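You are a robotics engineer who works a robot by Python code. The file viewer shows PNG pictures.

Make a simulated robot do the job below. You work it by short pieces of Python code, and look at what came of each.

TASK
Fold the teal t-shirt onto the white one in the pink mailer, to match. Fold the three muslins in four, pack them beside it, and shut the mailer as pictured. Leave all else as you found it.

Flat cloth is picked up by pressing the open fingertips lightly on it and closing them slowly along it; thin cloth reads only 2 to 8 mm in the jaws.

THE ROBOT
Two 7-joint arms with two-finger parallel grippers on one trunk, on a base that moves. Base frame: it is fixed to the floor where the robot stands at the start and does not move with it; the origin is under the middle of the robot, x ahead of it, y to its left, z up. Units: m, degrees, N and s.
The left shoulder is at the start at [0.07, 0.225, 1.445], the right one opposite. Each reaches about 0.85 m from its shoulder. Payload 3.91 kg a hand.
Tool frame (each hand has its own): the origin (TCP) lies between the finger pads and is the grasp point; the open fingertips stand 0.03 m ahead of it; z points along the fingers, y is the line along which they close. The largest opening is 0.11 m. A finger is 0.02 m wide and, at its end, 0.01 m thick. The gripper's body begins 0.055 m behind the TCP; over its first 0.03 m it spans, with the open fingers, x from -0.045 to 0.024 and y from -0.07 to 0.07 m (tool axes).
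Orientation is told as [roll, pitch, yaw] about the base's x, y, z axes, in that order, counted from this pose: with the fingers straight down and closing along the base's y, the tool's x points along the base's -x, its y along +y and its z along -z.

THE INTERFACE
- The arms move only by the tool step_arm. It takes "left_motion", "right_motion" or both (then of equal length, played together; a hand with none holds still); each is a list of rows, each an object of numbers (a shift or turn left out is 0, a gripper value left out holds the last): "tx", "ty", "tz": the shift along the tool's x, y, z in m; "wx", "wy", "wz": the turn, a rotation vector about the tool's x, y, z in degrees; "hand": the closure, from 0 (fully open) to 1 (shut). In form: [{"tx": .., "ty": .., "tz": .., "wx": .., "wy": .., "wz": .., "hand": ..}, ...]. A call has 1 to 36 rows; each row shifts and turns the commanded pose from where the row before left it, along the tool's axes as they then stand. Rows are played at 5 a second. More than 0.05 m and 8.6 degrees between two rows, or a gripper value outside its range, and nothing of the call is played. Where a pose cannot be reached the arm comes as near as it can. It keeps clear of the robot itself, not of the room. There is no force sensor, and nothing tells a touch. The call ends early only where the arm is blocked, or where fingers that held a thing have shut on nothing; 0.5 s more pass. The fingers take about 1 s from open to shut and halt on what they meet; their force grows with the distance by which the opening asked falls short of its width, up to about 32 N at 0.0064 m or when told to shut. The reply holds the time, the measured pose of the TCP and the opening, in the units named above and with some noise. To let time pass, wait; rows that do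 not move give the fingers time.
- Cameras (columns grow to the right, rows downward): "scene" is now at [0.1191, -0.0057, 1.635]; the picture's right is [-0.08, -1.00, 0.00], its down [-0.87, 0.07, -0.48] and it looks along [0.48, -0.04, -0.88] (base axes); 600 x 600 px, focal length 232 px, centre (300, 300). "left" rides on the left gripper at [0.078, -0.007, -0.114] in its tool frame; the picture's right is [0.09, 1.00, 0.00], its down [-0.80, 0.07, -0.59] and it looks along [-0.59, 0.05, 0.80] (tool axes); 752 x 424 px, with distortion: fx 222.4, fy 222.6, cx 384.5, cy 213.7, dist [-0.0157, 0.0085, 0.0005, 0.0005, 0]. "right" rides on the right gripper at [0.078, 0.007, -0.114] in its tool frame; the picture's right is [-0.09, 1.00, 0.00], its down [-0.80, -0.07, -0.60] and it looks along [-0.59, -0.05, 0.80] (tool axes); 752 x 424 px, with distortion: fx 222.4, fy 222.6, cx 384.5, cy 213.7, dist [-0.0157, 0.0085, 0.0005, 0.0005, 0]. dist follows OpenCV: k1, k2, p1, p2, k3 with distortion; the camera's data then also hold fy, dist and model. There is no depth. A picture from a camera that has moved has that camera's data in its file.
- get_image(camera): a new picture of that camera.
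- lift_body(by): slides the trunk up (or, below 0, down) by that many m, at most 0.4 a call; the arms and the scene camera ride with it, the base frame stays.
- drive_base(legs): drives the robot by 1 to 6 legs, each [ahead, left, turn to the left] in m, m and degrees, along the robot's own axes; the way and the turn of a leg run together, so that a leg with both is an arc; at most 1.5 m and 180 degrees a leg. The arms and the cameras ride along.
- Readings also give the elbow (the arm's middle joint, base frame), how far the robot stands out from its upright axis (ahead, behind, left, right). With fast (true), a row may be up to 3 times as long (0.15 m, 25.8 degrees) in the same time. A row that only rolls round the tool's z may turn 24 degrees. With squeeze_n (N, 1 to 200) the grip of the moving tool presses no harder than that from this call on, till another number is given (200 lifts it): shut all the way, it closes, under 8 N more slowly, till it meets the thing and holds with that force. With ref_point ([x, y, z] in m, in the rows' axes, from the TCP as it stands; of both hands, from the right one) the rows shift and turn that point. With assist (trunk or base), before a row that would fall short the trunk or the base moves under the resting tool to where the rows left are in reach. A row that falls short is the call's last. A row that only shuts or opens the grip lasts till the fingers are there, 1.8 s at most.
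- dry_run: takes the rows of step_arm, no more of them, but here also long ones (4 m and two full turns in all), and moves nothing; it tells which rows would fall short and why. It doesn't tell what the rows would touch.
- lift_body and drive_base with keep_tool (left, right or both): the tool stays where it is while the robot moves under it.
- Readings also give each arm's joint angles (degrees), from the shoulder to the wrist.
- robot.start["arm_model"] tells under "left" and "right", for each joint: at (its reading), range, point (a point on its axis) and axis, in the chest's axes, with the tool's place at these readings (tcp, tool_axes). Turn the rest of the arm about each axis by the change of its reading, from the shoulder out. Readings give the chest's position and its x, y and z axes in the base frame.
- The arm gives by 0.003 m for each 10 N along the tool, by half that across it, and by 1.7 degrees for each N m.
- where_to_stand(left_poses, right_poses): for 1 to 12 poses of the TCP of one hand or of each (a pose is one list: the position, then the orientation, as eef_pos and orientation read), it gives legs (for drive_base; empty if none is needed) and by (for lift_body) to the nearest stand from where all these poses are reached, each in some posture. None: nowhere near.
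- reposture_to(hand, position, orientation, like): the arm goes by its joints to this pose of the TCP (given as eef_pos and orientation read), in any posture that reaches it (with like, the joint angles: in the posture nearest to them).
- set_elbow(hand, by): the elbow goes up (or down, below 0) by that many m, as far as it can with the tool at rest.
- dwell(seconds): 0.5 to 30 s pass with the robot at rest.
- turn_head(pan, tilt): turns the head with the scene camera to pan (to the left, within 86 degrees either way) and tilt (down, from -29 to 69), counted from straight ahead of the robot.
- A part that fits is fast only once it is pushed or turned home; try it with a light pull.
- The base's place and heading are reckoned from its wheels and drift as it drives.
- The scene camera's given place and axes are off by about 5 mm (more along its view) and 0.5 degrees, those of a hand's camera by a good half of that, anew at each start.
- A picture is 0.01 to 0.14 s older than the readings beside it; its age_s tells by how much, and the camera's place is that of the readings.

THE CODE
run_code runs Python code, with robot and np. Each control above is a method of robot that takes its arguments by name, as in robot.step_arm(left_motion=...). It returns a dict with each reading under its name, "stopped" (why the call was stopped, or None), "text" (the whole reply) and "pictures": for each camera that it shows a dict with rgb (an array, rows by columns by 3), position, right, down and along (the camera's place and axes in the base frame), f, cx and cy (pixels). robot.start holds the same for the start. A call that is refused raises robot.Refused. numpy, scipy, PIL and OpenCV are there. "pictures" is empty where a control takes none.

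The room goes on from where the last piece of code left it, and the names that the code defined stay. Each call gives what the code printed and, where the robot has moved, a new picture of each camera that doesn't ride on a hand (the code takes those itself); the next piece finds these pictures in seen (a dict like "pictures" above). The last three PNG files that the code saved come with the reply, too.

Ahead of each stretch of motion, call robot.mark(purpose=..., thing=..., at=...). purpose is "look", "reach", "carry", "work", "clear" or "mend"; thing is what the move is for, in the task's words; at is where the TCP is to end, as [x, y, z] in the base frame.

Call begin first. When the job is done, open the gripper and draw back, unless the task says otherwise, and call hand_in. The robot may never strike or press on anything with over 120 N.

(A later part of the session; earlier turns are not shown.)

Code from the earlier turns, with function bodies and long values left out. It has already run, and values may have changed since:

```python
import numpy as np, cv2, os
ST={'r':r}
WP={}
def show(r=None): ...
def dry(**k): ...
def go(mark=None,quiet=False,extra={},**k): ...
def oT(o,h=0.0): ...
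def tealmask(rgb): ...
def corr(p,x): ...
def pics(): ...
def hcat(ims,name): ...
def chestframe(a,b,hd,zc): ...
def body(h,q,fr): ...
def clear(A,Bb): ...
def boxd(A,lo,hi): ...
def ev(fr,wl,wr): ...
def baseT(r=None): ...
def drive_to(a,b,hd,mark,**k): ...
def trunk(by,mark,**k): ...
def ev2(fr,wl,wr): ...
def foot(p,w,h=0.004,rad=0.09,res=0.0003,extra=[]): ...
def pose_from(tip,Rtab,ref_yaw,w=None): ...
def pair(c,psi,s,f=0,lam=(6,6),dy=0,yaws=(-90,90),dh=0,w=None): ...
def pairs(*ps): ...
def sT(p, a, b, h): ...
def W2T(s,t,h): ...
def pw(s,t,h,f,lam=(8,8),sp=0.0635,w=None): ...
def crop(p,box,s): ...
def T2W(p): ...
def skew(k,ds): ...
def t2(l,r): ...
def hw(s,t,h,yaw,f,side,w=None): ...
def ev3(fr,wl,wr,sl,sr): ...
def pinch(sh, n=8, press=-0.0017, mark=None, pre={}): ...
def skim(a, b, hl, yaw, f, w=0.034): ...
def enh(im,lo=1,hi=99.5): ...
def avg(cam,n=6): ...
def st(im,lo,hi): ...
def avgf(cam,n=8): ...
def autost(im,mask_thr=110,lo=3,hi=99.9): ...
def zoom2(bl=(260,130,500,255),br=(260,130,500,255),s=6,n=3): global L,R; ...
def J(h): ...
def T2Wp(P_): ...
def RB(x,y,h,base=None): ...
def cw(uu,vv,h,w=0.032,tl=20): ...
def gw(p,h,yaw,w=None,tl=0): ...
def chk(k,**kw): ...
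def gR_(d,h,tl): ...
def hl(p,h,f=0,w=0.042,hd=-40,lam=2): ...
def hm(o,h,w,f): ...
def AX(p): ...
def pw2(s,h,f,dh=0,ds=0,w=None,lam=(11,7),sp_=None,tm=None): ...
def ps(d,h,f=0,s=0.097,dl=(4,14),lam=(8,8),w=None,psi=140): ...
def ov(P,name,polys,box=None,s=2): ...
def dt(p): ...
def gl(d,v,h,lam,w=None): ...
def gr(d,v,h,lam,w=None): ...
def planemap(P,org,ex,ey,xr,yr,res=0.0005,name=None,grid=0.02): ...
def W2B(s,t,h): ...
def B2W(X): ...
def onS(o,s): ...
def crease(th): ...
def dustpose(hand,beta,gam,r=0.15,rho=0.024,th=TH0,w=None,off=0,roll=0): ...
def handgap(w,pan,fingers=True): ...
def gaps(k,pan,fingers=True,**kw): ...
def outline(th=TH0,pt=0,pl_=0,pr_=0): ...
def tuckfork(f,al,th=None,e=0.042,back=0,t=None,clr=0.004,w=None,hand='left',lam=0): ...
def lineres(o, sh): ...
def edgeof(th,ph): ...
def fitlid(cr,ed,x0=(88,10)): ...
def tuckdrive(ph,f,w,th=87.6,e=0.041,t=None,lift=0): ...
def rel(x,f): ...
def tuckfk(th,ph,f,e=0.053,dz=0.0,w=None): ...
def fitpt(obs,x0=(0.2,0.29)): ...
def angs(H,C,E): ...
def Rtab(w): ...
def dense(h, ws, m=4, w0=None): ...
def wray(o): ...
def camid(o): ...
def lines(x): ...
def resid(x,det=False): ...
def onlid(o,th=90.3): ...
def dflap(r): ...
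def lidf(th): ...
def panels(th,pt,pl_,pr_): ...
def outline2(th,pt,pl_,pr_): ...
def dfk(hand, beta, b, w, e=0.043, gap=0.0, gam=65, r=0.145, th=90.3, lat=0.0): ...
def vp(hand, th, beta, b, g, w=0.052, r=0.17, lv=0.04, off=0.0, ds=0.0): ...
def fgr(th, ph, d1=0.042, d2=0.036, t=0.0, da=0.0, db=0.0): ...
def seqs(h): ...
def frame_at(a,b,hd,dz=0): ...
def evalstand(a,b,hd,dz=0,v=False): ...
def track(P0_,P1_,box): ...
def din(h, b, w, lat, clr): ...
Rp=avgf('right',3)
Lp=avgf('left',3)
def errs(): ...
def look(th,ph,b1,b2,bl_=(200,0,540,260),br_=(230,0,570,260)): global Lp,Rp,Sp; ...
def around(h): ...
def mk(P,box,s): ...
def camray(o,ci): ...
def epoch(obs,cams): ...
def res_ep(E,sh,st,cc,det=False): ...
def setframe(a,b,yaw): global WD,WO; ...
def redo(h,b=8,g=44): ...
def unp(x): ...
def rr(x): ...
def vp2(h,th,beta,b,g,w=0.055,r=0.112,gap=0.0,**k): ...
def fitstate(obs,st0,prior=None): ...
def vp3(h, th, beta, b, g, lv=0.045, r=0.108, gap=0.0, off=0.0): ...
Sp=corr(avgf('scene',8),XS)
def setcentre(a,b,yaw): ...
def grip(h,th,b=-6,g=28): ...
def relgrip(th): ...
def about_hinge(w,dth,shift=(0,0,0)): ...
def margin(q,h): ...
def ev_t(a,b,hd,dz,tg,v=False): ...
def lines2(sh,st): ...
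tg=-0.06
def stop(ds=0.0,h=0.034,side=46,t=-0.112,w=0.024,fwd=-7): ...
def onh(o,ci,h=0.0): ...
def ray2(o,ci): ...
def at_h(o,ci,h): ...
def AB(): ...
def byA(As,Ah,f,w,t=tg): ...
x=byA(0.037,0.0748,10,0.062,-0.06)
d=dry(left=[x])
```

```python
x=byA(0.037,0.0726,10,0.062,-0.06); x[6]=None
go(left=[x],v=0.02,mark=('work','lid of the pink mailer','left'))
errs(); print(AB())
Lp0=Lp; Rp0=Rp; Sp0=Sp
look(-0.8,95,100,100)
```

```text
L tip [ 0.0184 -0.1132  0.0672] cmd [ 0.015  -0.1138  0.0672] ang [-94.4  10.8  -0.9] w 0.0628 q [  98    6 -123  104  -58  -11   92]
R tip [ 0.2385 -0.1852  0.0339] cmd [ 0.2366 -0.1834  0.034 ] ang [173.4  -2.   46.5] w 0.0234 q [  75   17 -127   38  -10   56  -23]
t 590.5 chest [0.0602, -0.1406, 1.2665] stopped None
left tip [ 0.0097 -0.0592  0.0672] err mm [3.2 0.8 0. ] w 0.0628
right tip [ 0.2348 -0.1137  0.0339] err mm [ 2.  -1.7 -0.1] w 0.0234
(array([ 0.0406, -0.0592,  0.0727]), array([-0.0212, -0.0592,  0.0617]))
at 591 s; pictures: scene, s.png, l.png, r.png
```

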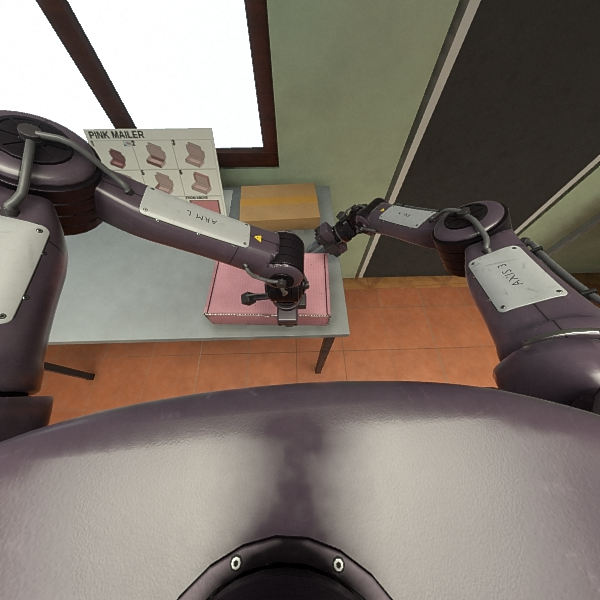

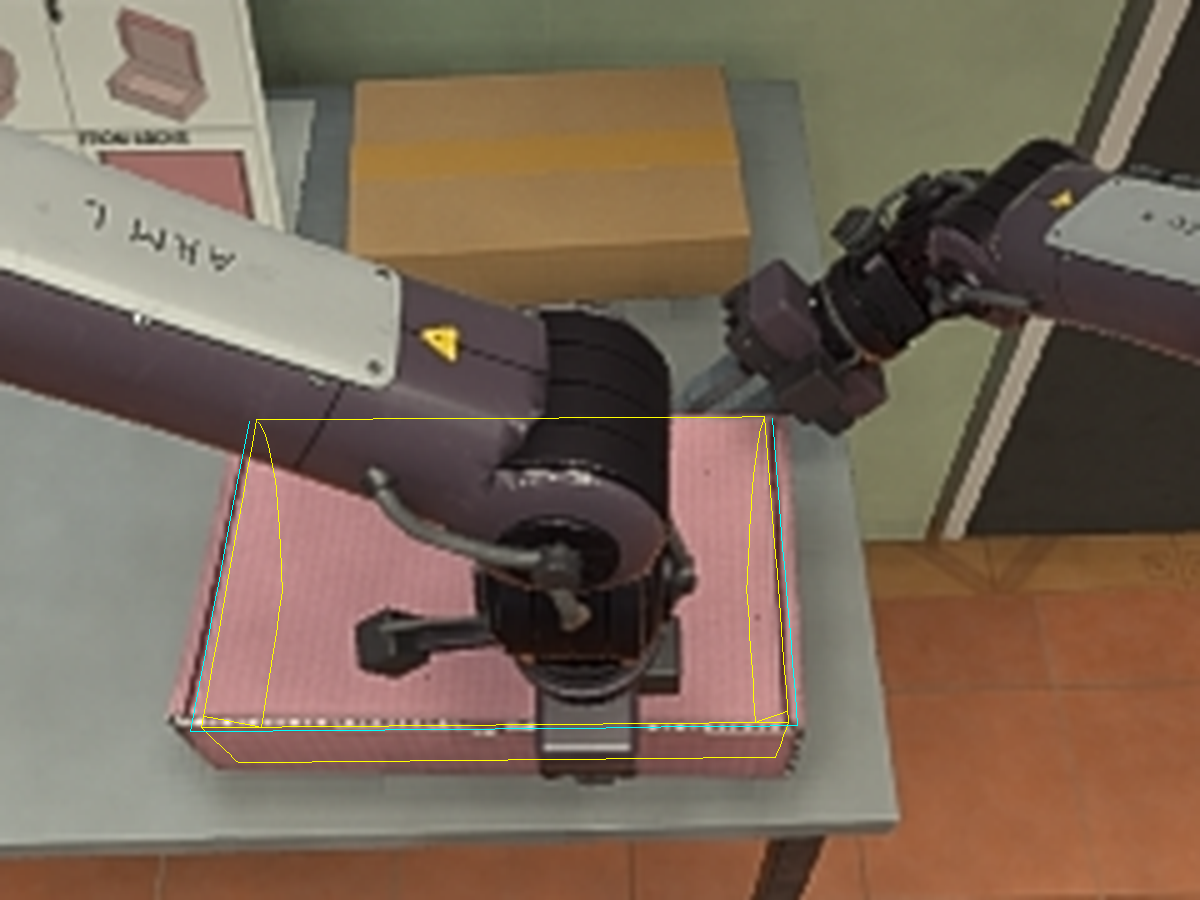

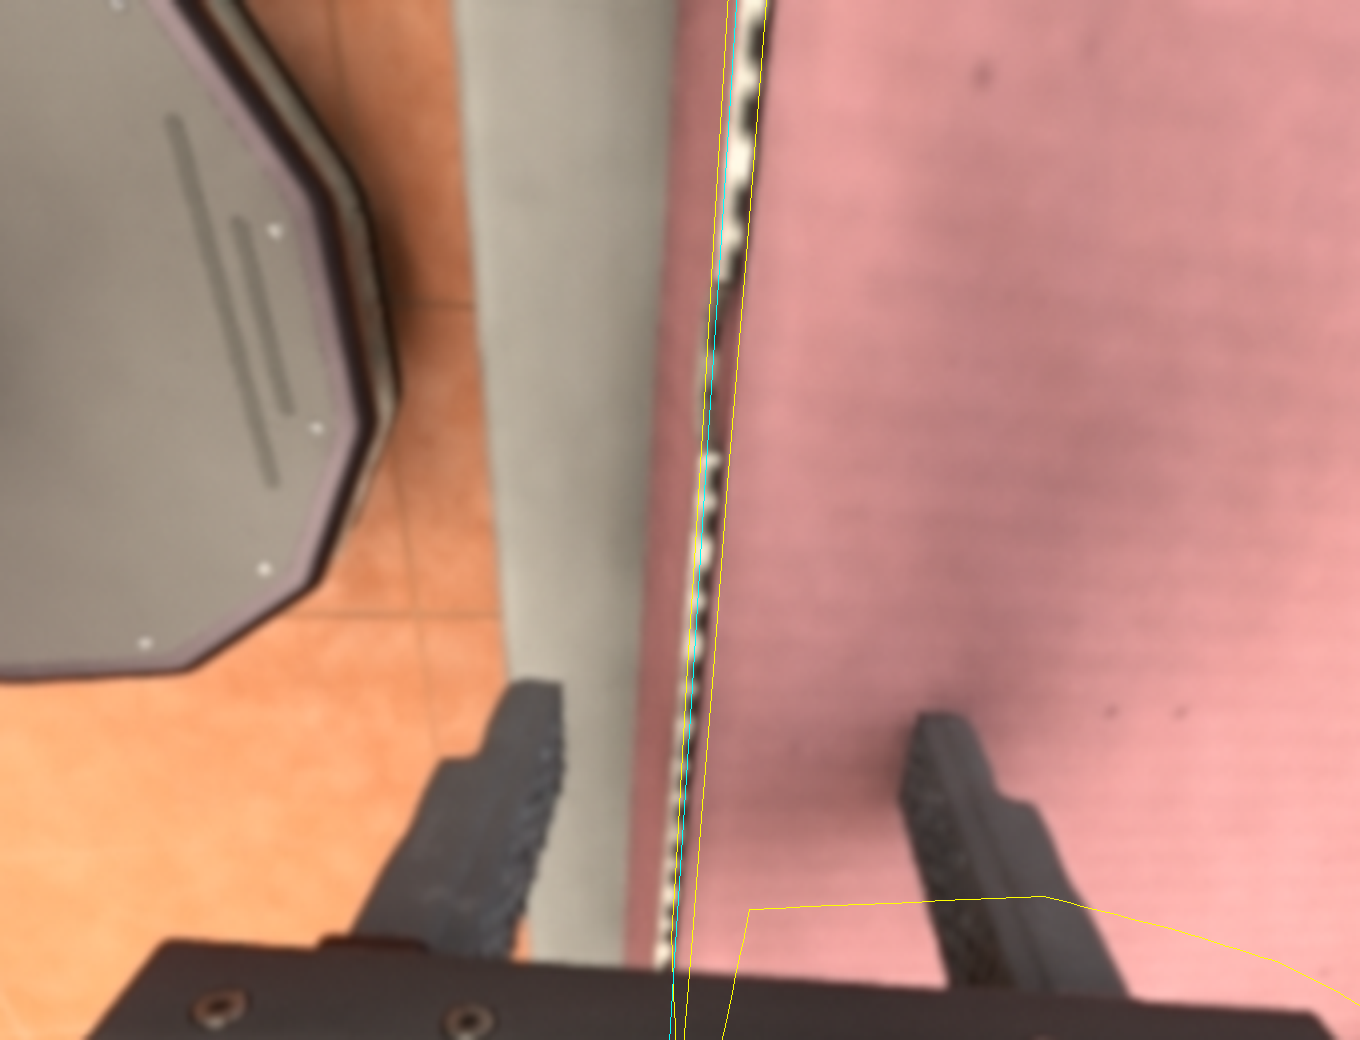

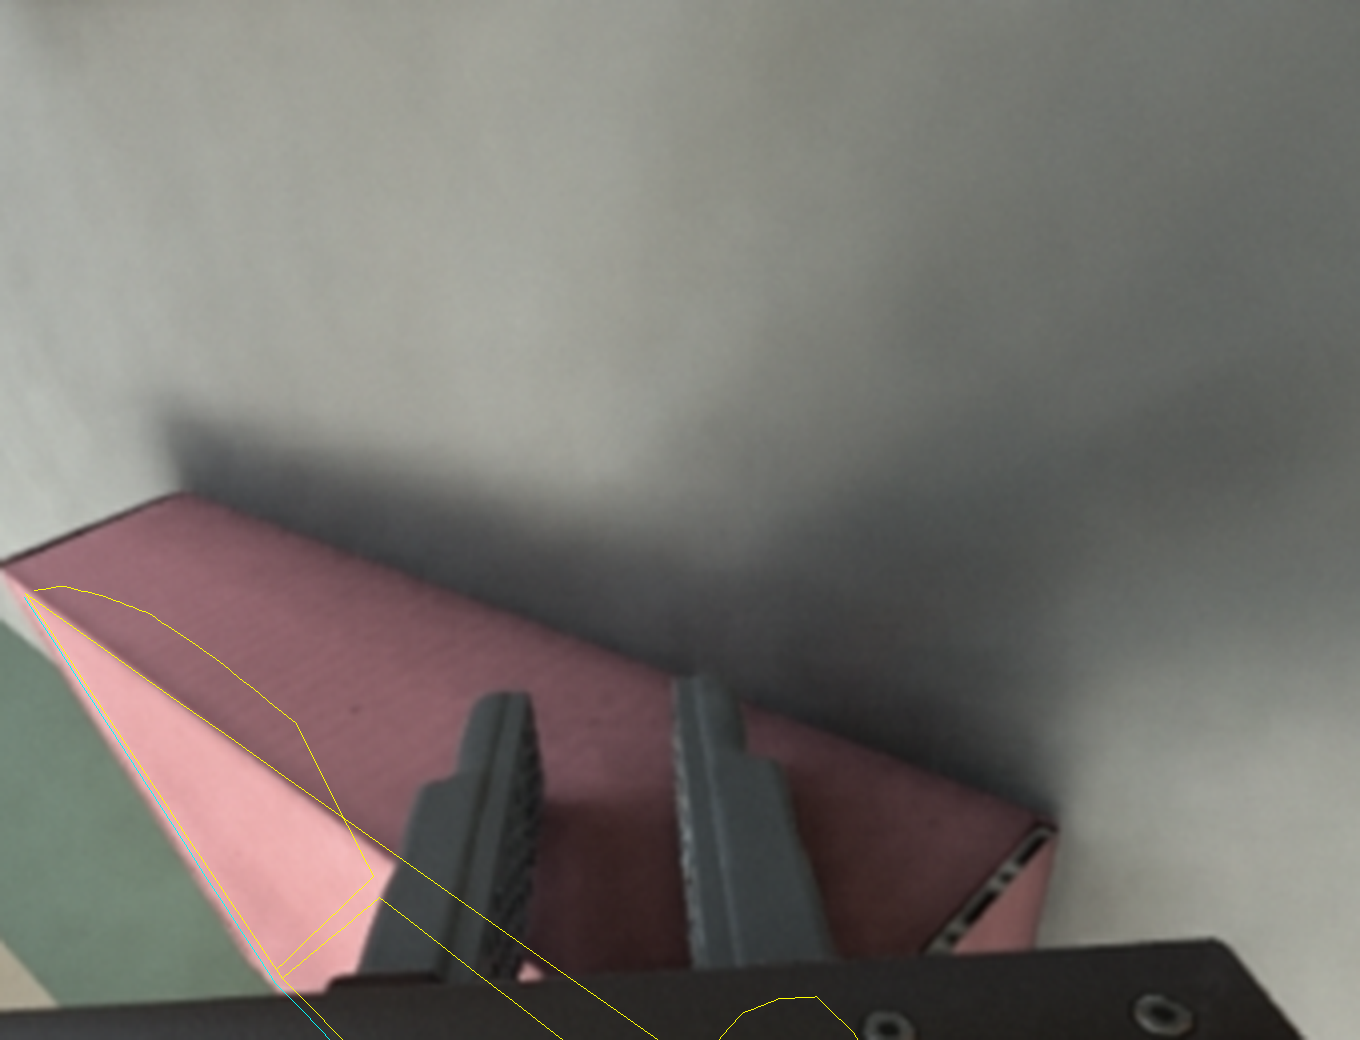

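```python
L1=byA(0.037,0.100,10,0.062,-0.06); L1[6]=None
L2=byA(0.037,0.135,10,0.062,-0.055); L2[6]=0.08
R1=stop(0.016,0.042,46,-0.118); R1[6]=None
R2=stop(0.028,0.085,46,-0.165); R2[6]=None
d=dry(left=[L1,L2],right=[R1,R2]); print(d['text'][:300])
if 'every row' in d['text']:
    go(left=[L1,L2],right=[R1,R2],v=0.07,mark=('clear','pink mailer','left'))
    errs(); print(AB())
    look(0,95,100,100,(150,0,620,300),(150,0,620,300))
```

```text
rows 4 every row is in reach
every row is in reach
L tip [ 0.0185 -0.1083  0.1289] cmd [ 0.0154 -0.1088  0.1296] ang [-94.4  10.5  -0.9] w 0.0796 q [ 105    9 -118  110  -62   -5   95]
R tip [ 0.2632 -0.2396  0.0849] cmd [ 0.2616 -0.2385  0.085 ] ang [173.4  -2.   46.5] w 0.0234 q [  80   20 -129   35  -12   64  -23]
t 593.3 chest [0.0605, -0.1404, 1.2662] stopped None
left tip [ 0.0095 -0.0543  0.1289] err mm [ 3.   0.7 -0.7] w 0.0796
right tip [ 0.2637 -0.1659  0.0849] err mm [ 1.7 -0.9 -0.1] w 0.0234
(array([ 0.0487, -0.0543,  0.1358]), array([-0.0297, -0.0543,  0.122 ]))
at 593 s; pictures: scene, s.png, l.png, r.png
```

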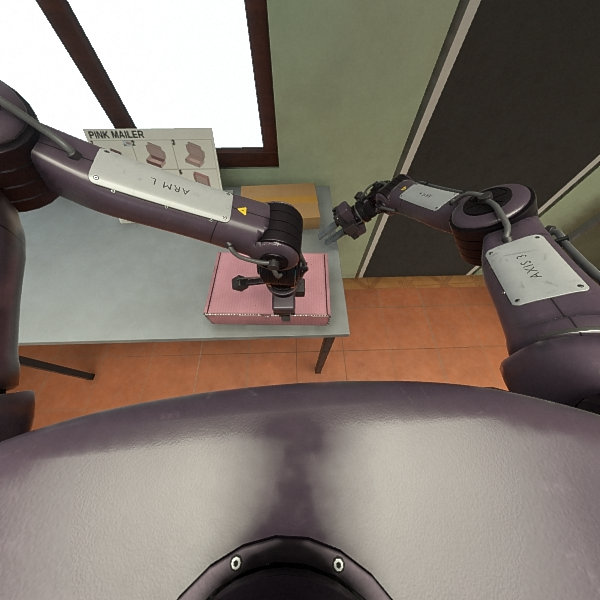

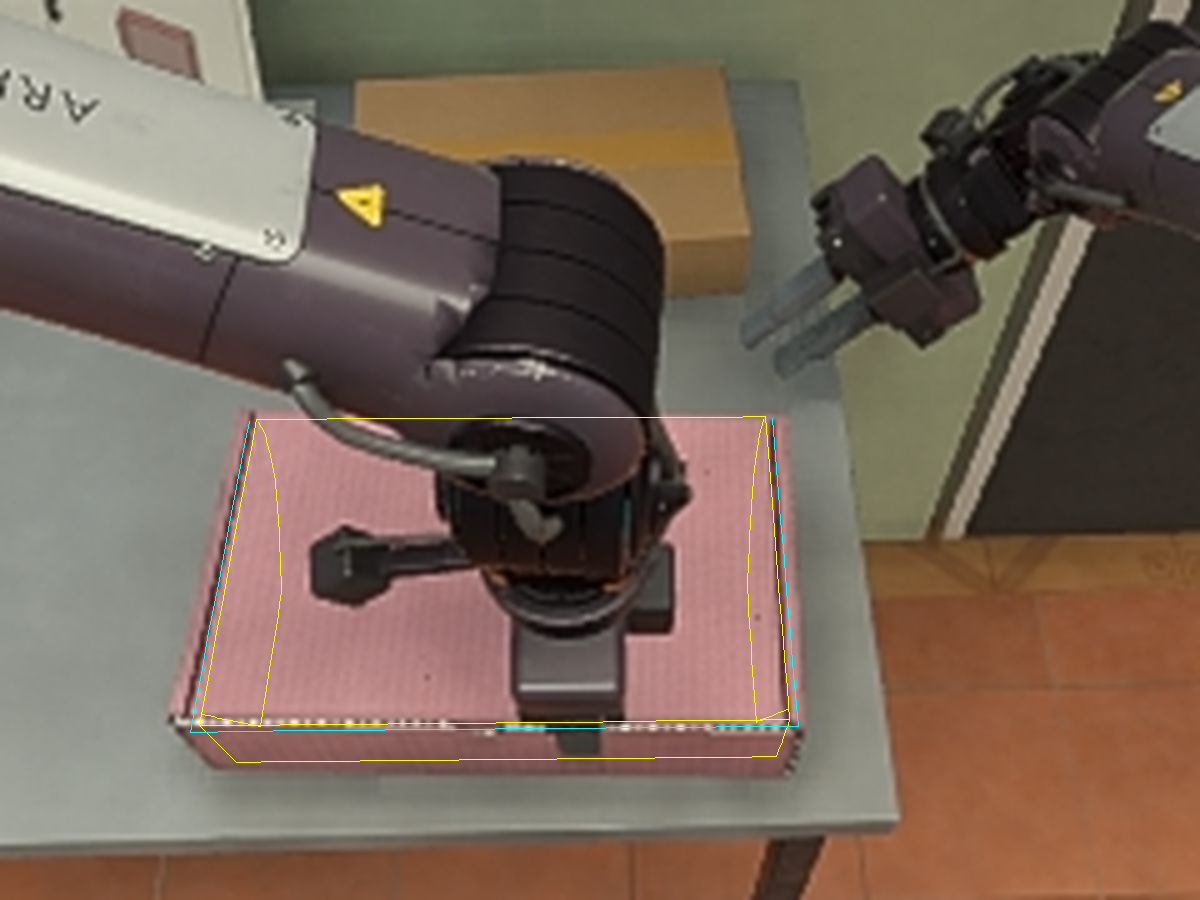

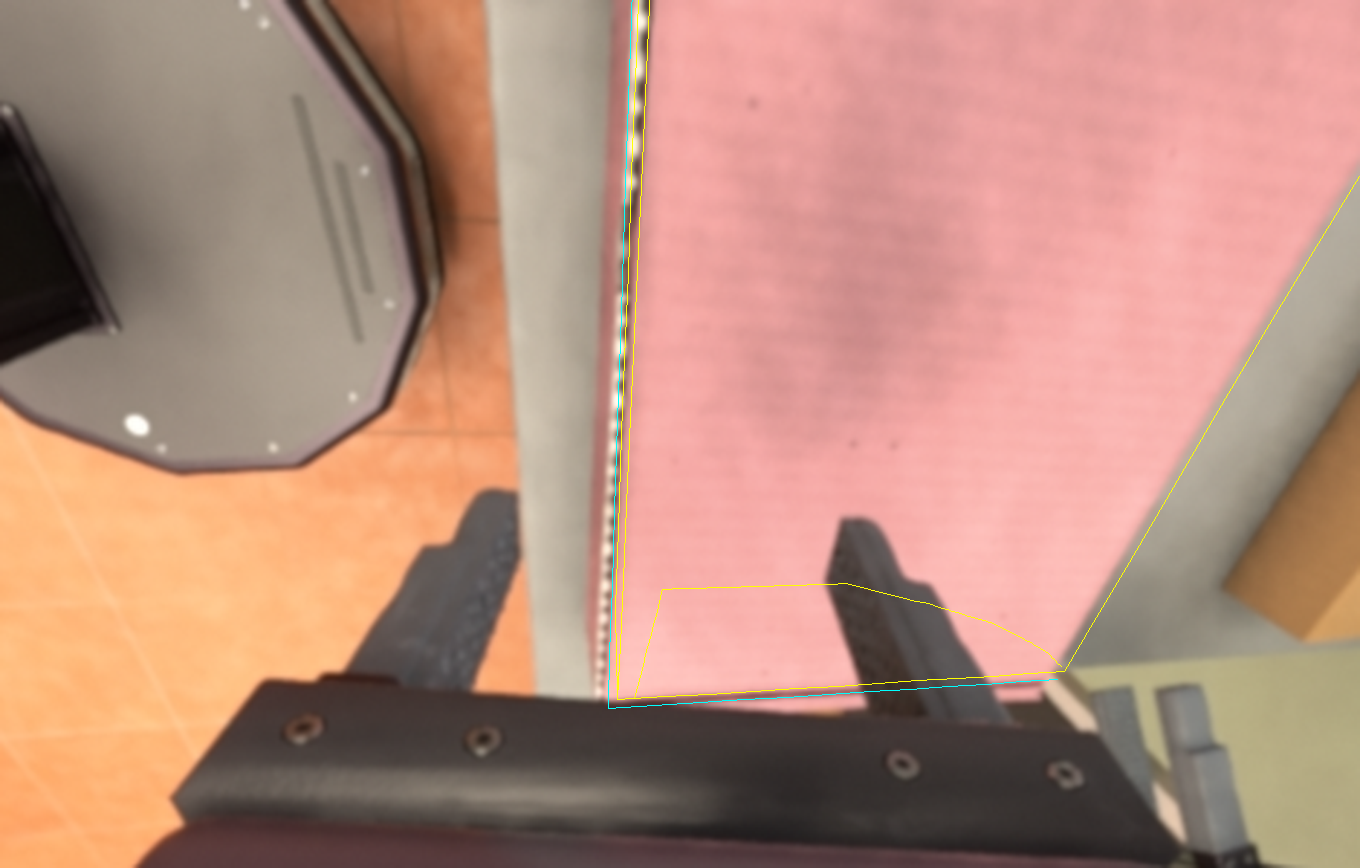

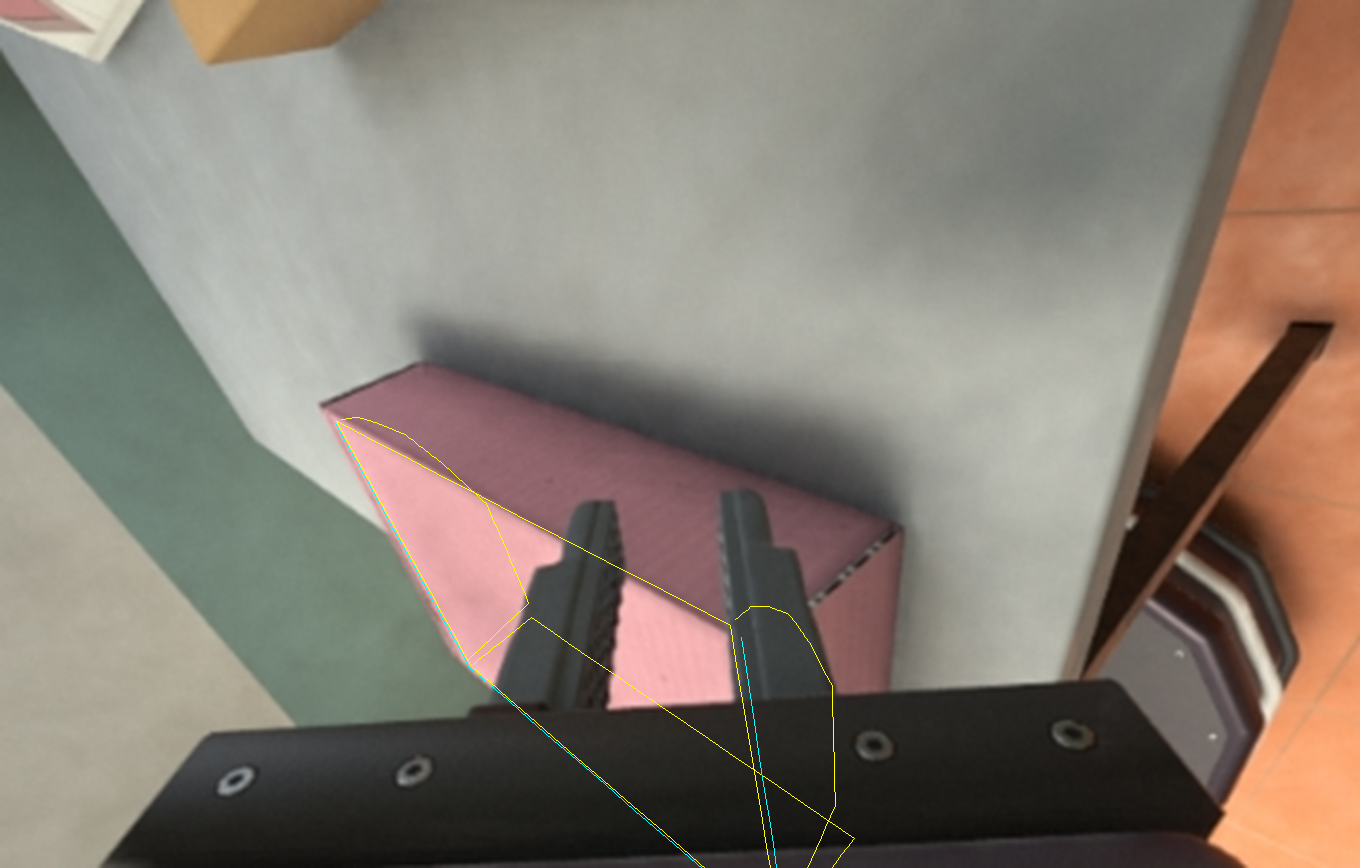

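```python
L3=hw(0.0,0.03,0.19,-82,8,0,0.11)
L4=hw(-0.02,0.27,0.25,-55,5,0,0.11)
R3=stop(0.022,0.15,42,-0.23,0.07)
R4=stop(-0.06,0.24,30,-0.33,0.11)
print(np.round(WP['left'],3),np.round(L3,3),np.round(L4,3)); print(np.round(WP['right'],3),np.round(R3,3),np.round(R4,3))
d=dry(left=[L3,L4],right=[R3,R4]); print(d['text'][:400])
```

```text
[  0.015  -0.109   0.13  -94.427   9.97   -0.78    0.08 ] [  0.016  -0.024   0.19  -86.451   7.976  -0.625   0.11 ] [  0.015   0.217   0.25  -59.478   4.985  -0.391   0.11 ]
[  0.262  -0.238   0.085 173.528  -2.328  46.366   0.024] [  0.25   -0.303   0.15  173.955  -2.938  42.39    0.07 ] [  0.161  -0.396   0.24  174.824  -4.393  30.446   0.11 ]
rows 10 every row is in reach
every row is in reach
at 593 s; pictures: scene
```

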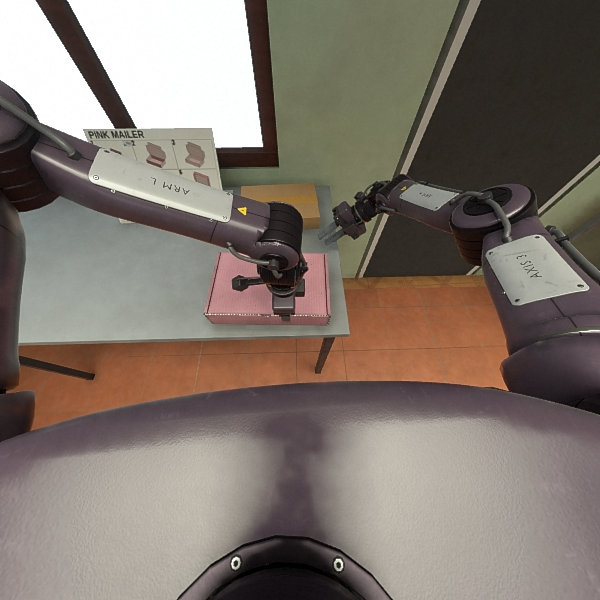

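```python
go(left=[L3,L4],right=[R3,R4],v=0.16,mark=('clear','pink mailer','left'))
errs()
S1=avgf('scene',6); Lp=avgf('left',3); Rp=avgf('right',3)
from PIL import Image
def crop(P,b,k,n):
    im=Image.fromarray(np.clip(P['rgb'],0,255).astype(np.uint8)).crop(b); im=im.resize((int(im.width*k),int(im.height*k)),Image.LANCZOS); im.save(n)
crop(S1,(70,110,370,350),4.5,'s.png'); crop(Lp,(0,0,752,424),1.8,'l.png'); crop(Rp,(0,0,752,424),1.8,'r.png')
```

```text
L tip [0.0162 0.2181 0.2487] cmd [0.0145 0.2173 0.25  ] ang [-59.4   5.3  -0.6] w 0.11 q [ 135   74 -129  123  -84    9   78]
R tip [ 0.161  -0.3967  0.2398] cmd [ 0.1609 -0.3961  0.24  ] ang [174.6  -3.8  30.6] w 0.1084 q [ 113   48 -127   72  -65   50  -57]
t 597.1 chest [0.0594, -0.1398, 1.2668] stopped None
left tip [-0.0183  0.271   0.2487] err mm [ 1.7  1.  -1.3] w 0.11
right tip [ 0.1741 -0.3306  0.2398] err mm [ 0.1 -0.6 -0.2] w 0.1084
at 597 s; pictures: scene, s.png, l.png, r.png
```

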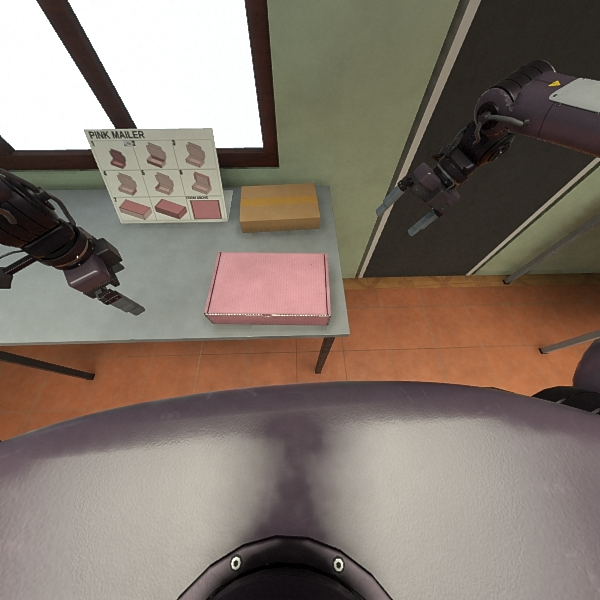

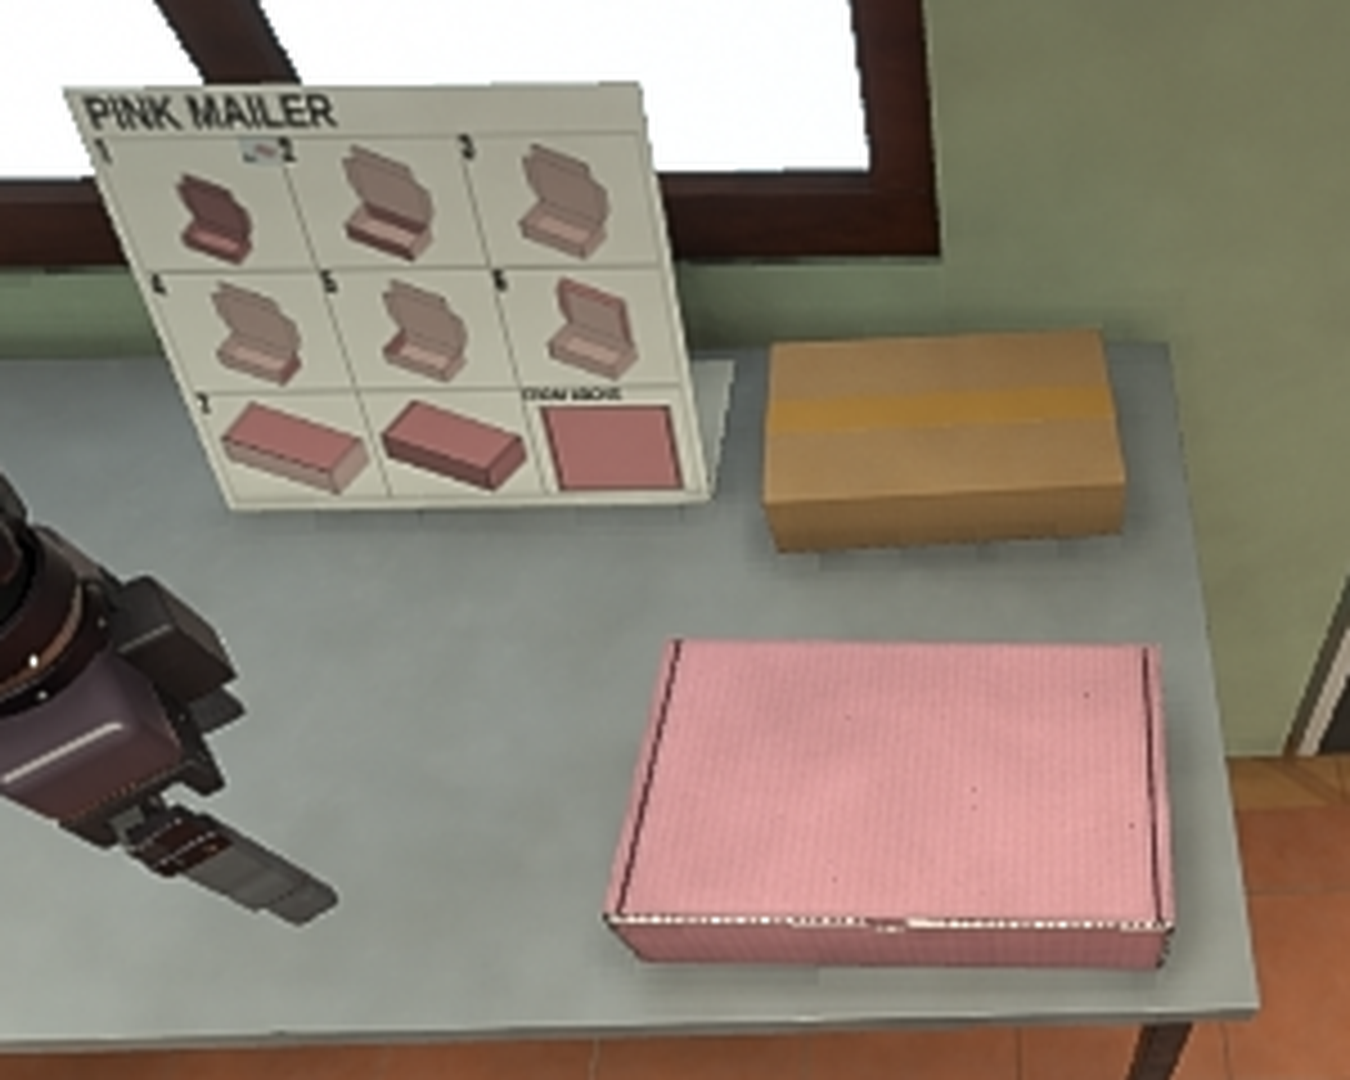

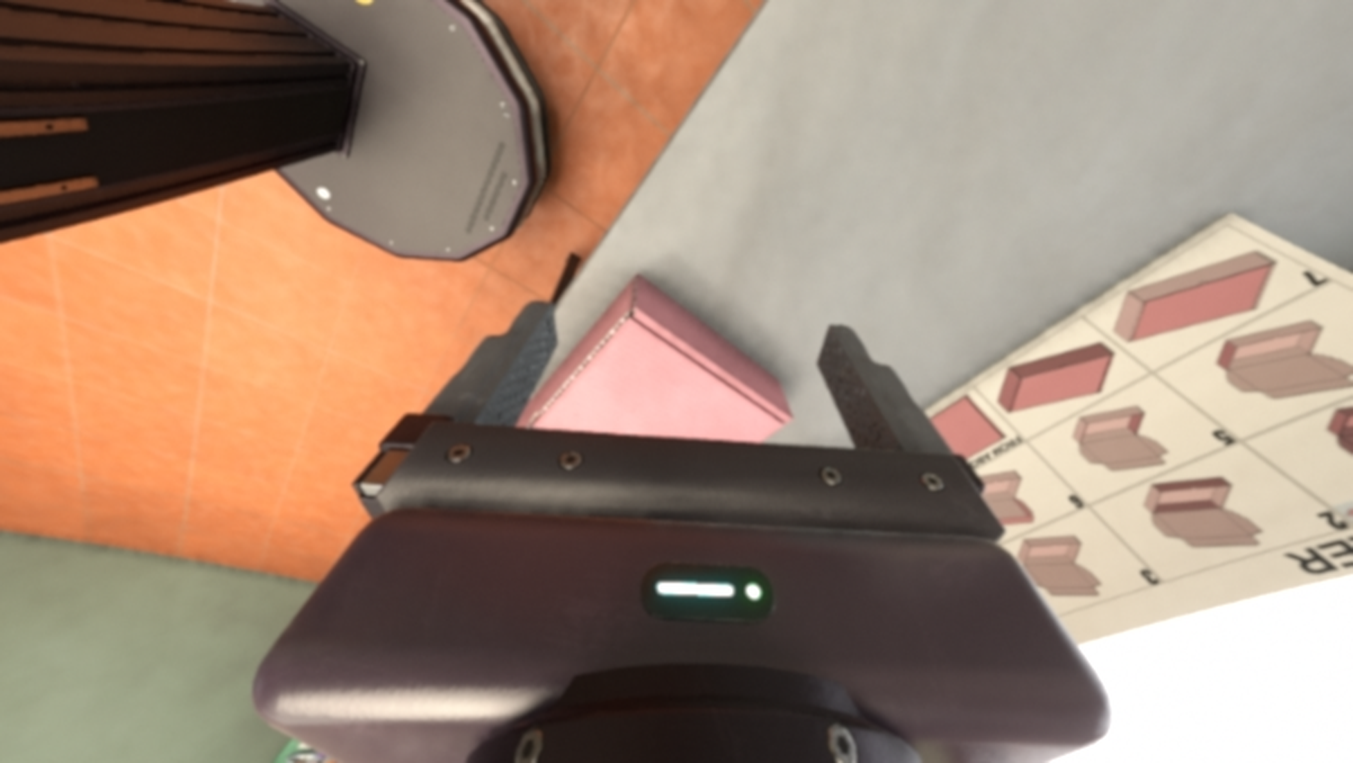

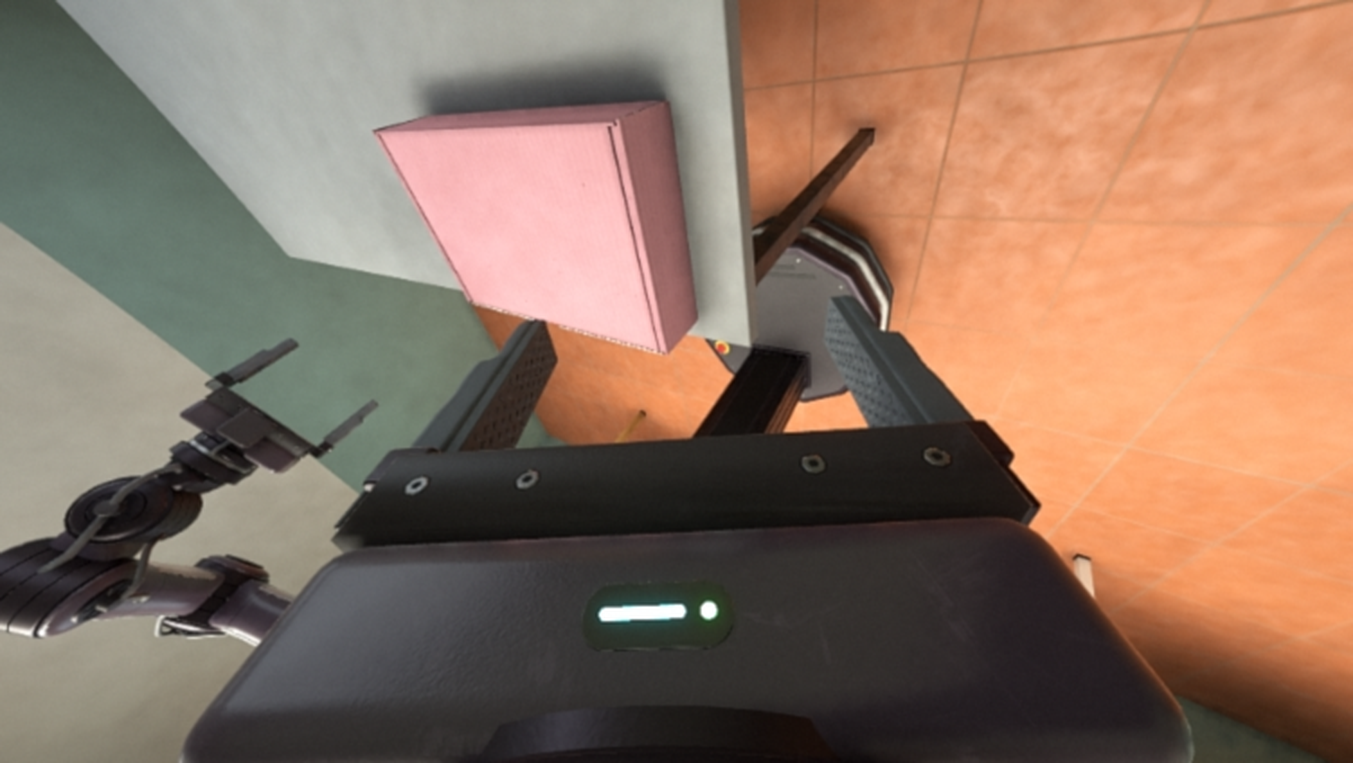

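```python
r=robot.dwell(seconds=3); ST['r']=r
S2=avgf('scene',6); L2p=avgf('left',4); R2p=avgf('right',4)
def reg(a,b,box):
    x0,y0,x1,y1=box; A=a['rgb'][y0:y1,x0:x1].astype(float); B=b['rgb'][y0:y1,x0:x1].astype(float)
    B*=A.mean()/B.mean(); d=np.abs(A-B).mean(2); return d.mean().round(2),np.percentile(d,99.5).round(1)
print(reg(S1,S2,(195,245,340,330)),reg(Lp,L2p,(295,148,445,235)),reg(Rp,R2p,(200,50,395,200)))
crop(S2,(195,240,345,335),9,'s.png'); crop(L2p,(280,140,450,250),8,'l.png'); crop(R2p,(195,45,405,205),6.4,'r.png')
```

```text
(np.float64(0.75), np.float64(6.3)) (np.float64(1.13), np.float64(4.7)) (np.float64(1.77), np.float64(4.4))
at 600 s; pictures: scene, s.png, l.png, r.png
```

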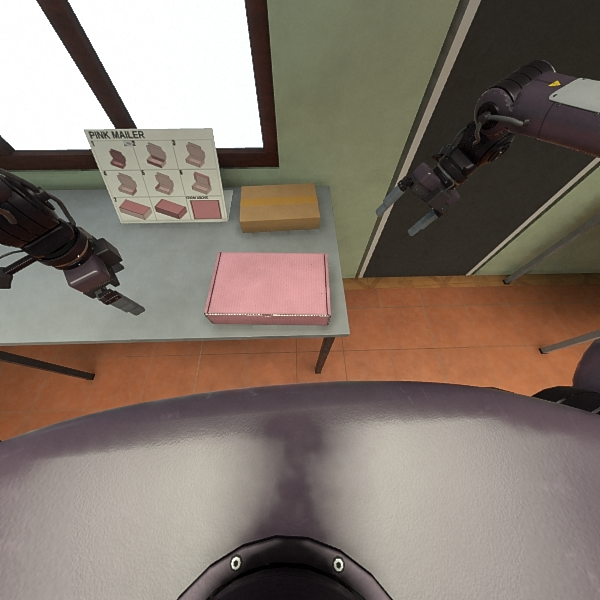

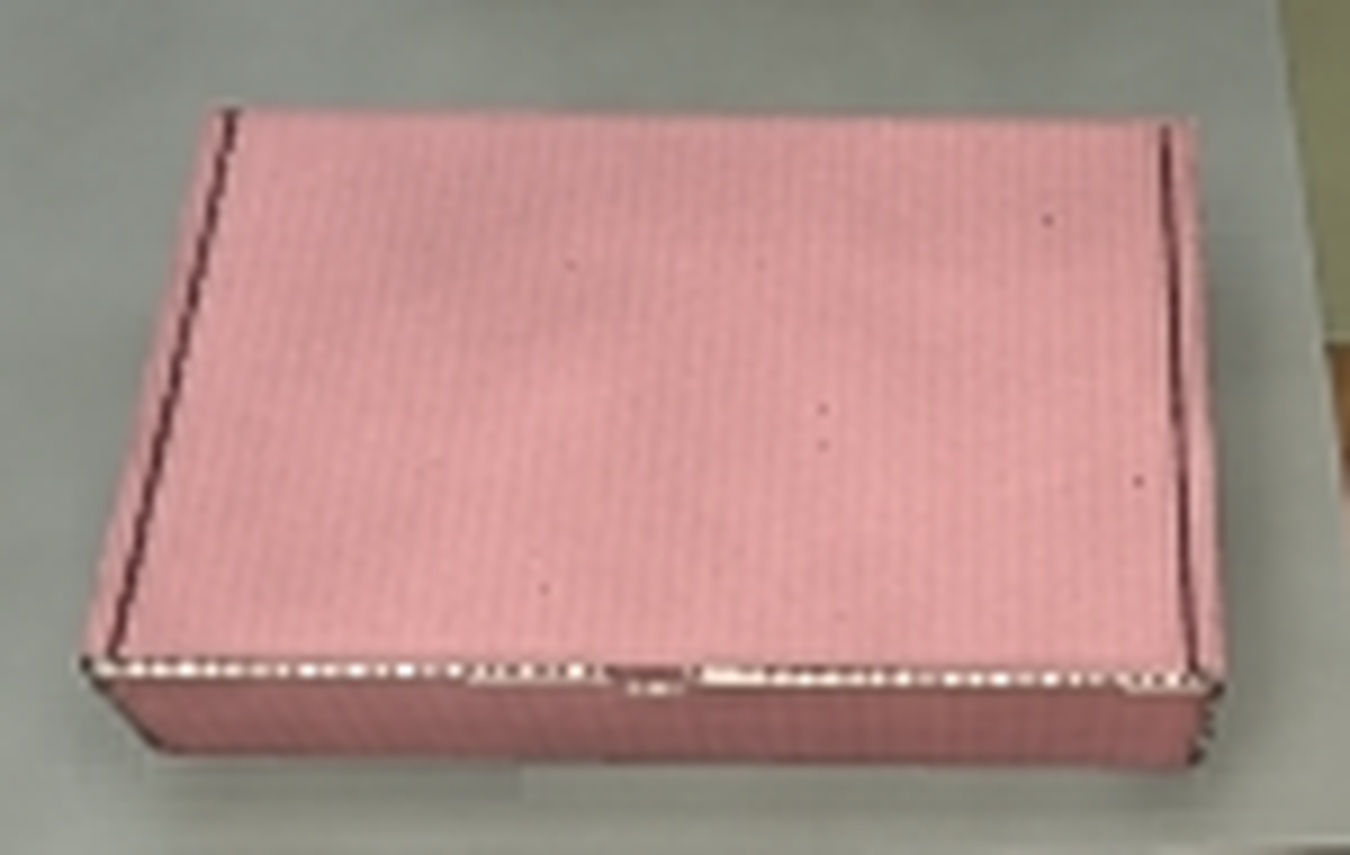

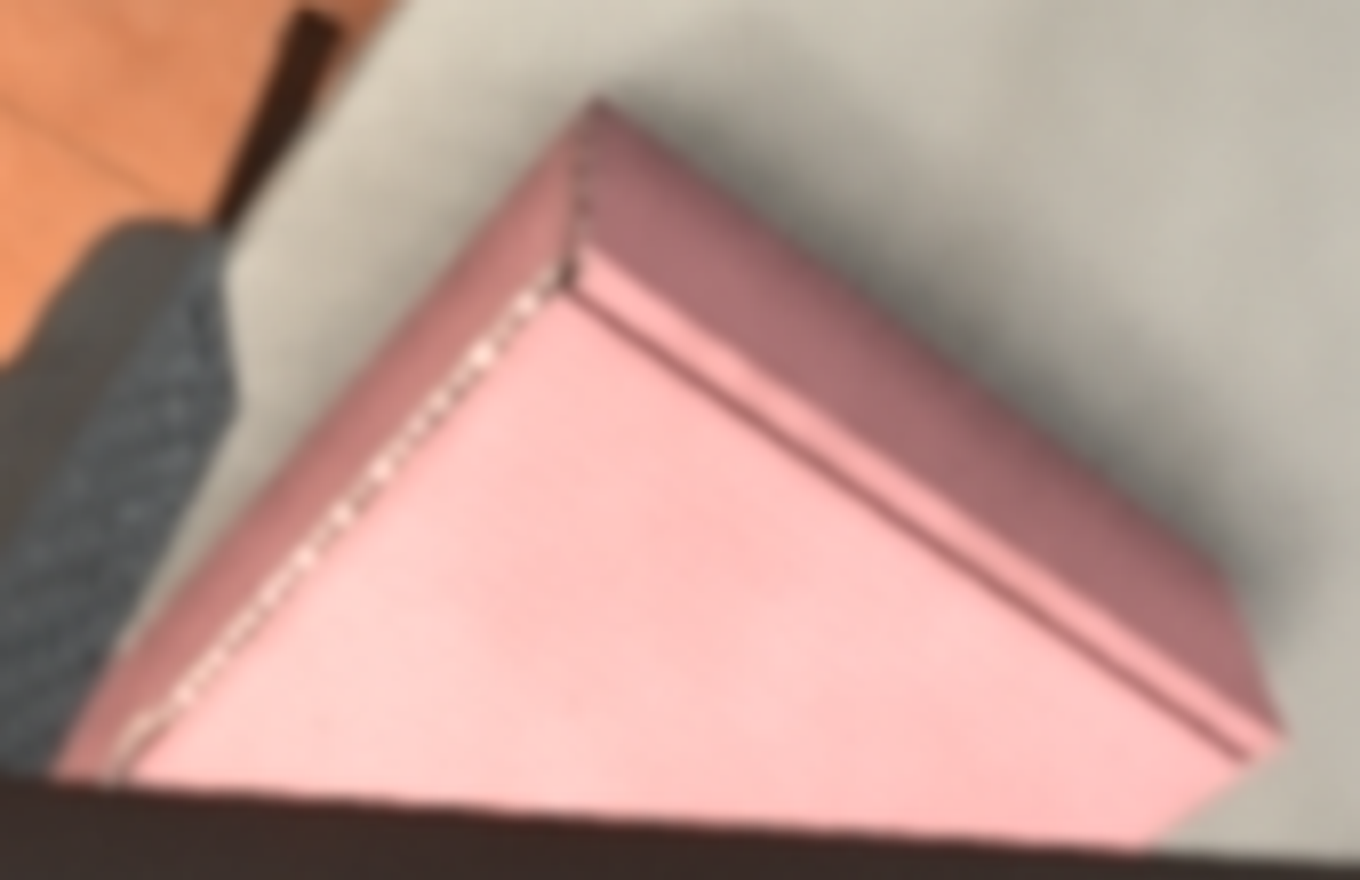

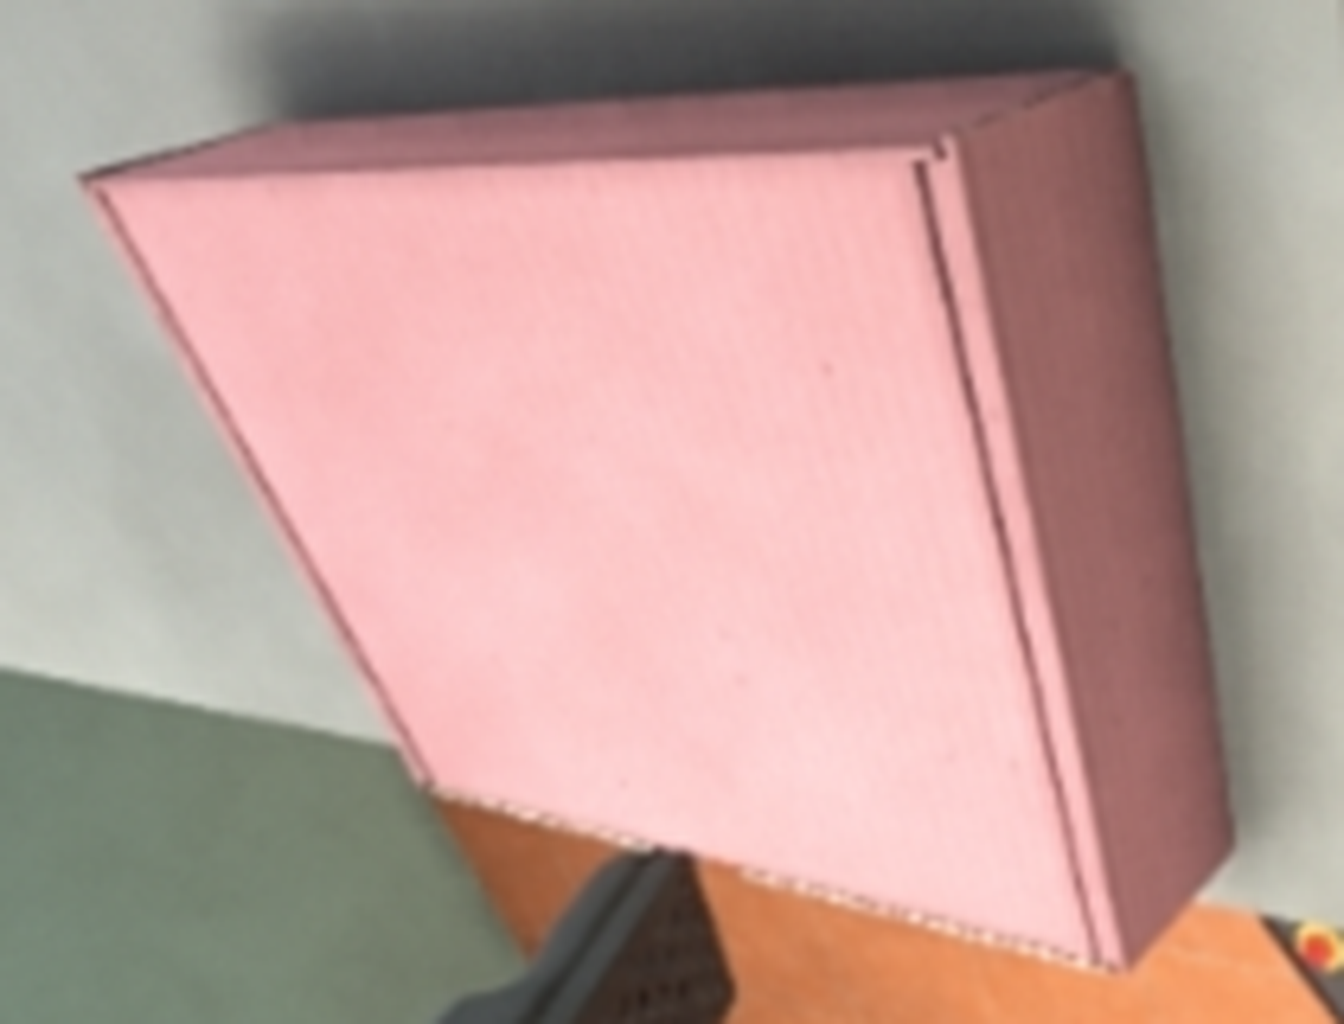

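Request:
hand_in()

```text
Handed in.
```

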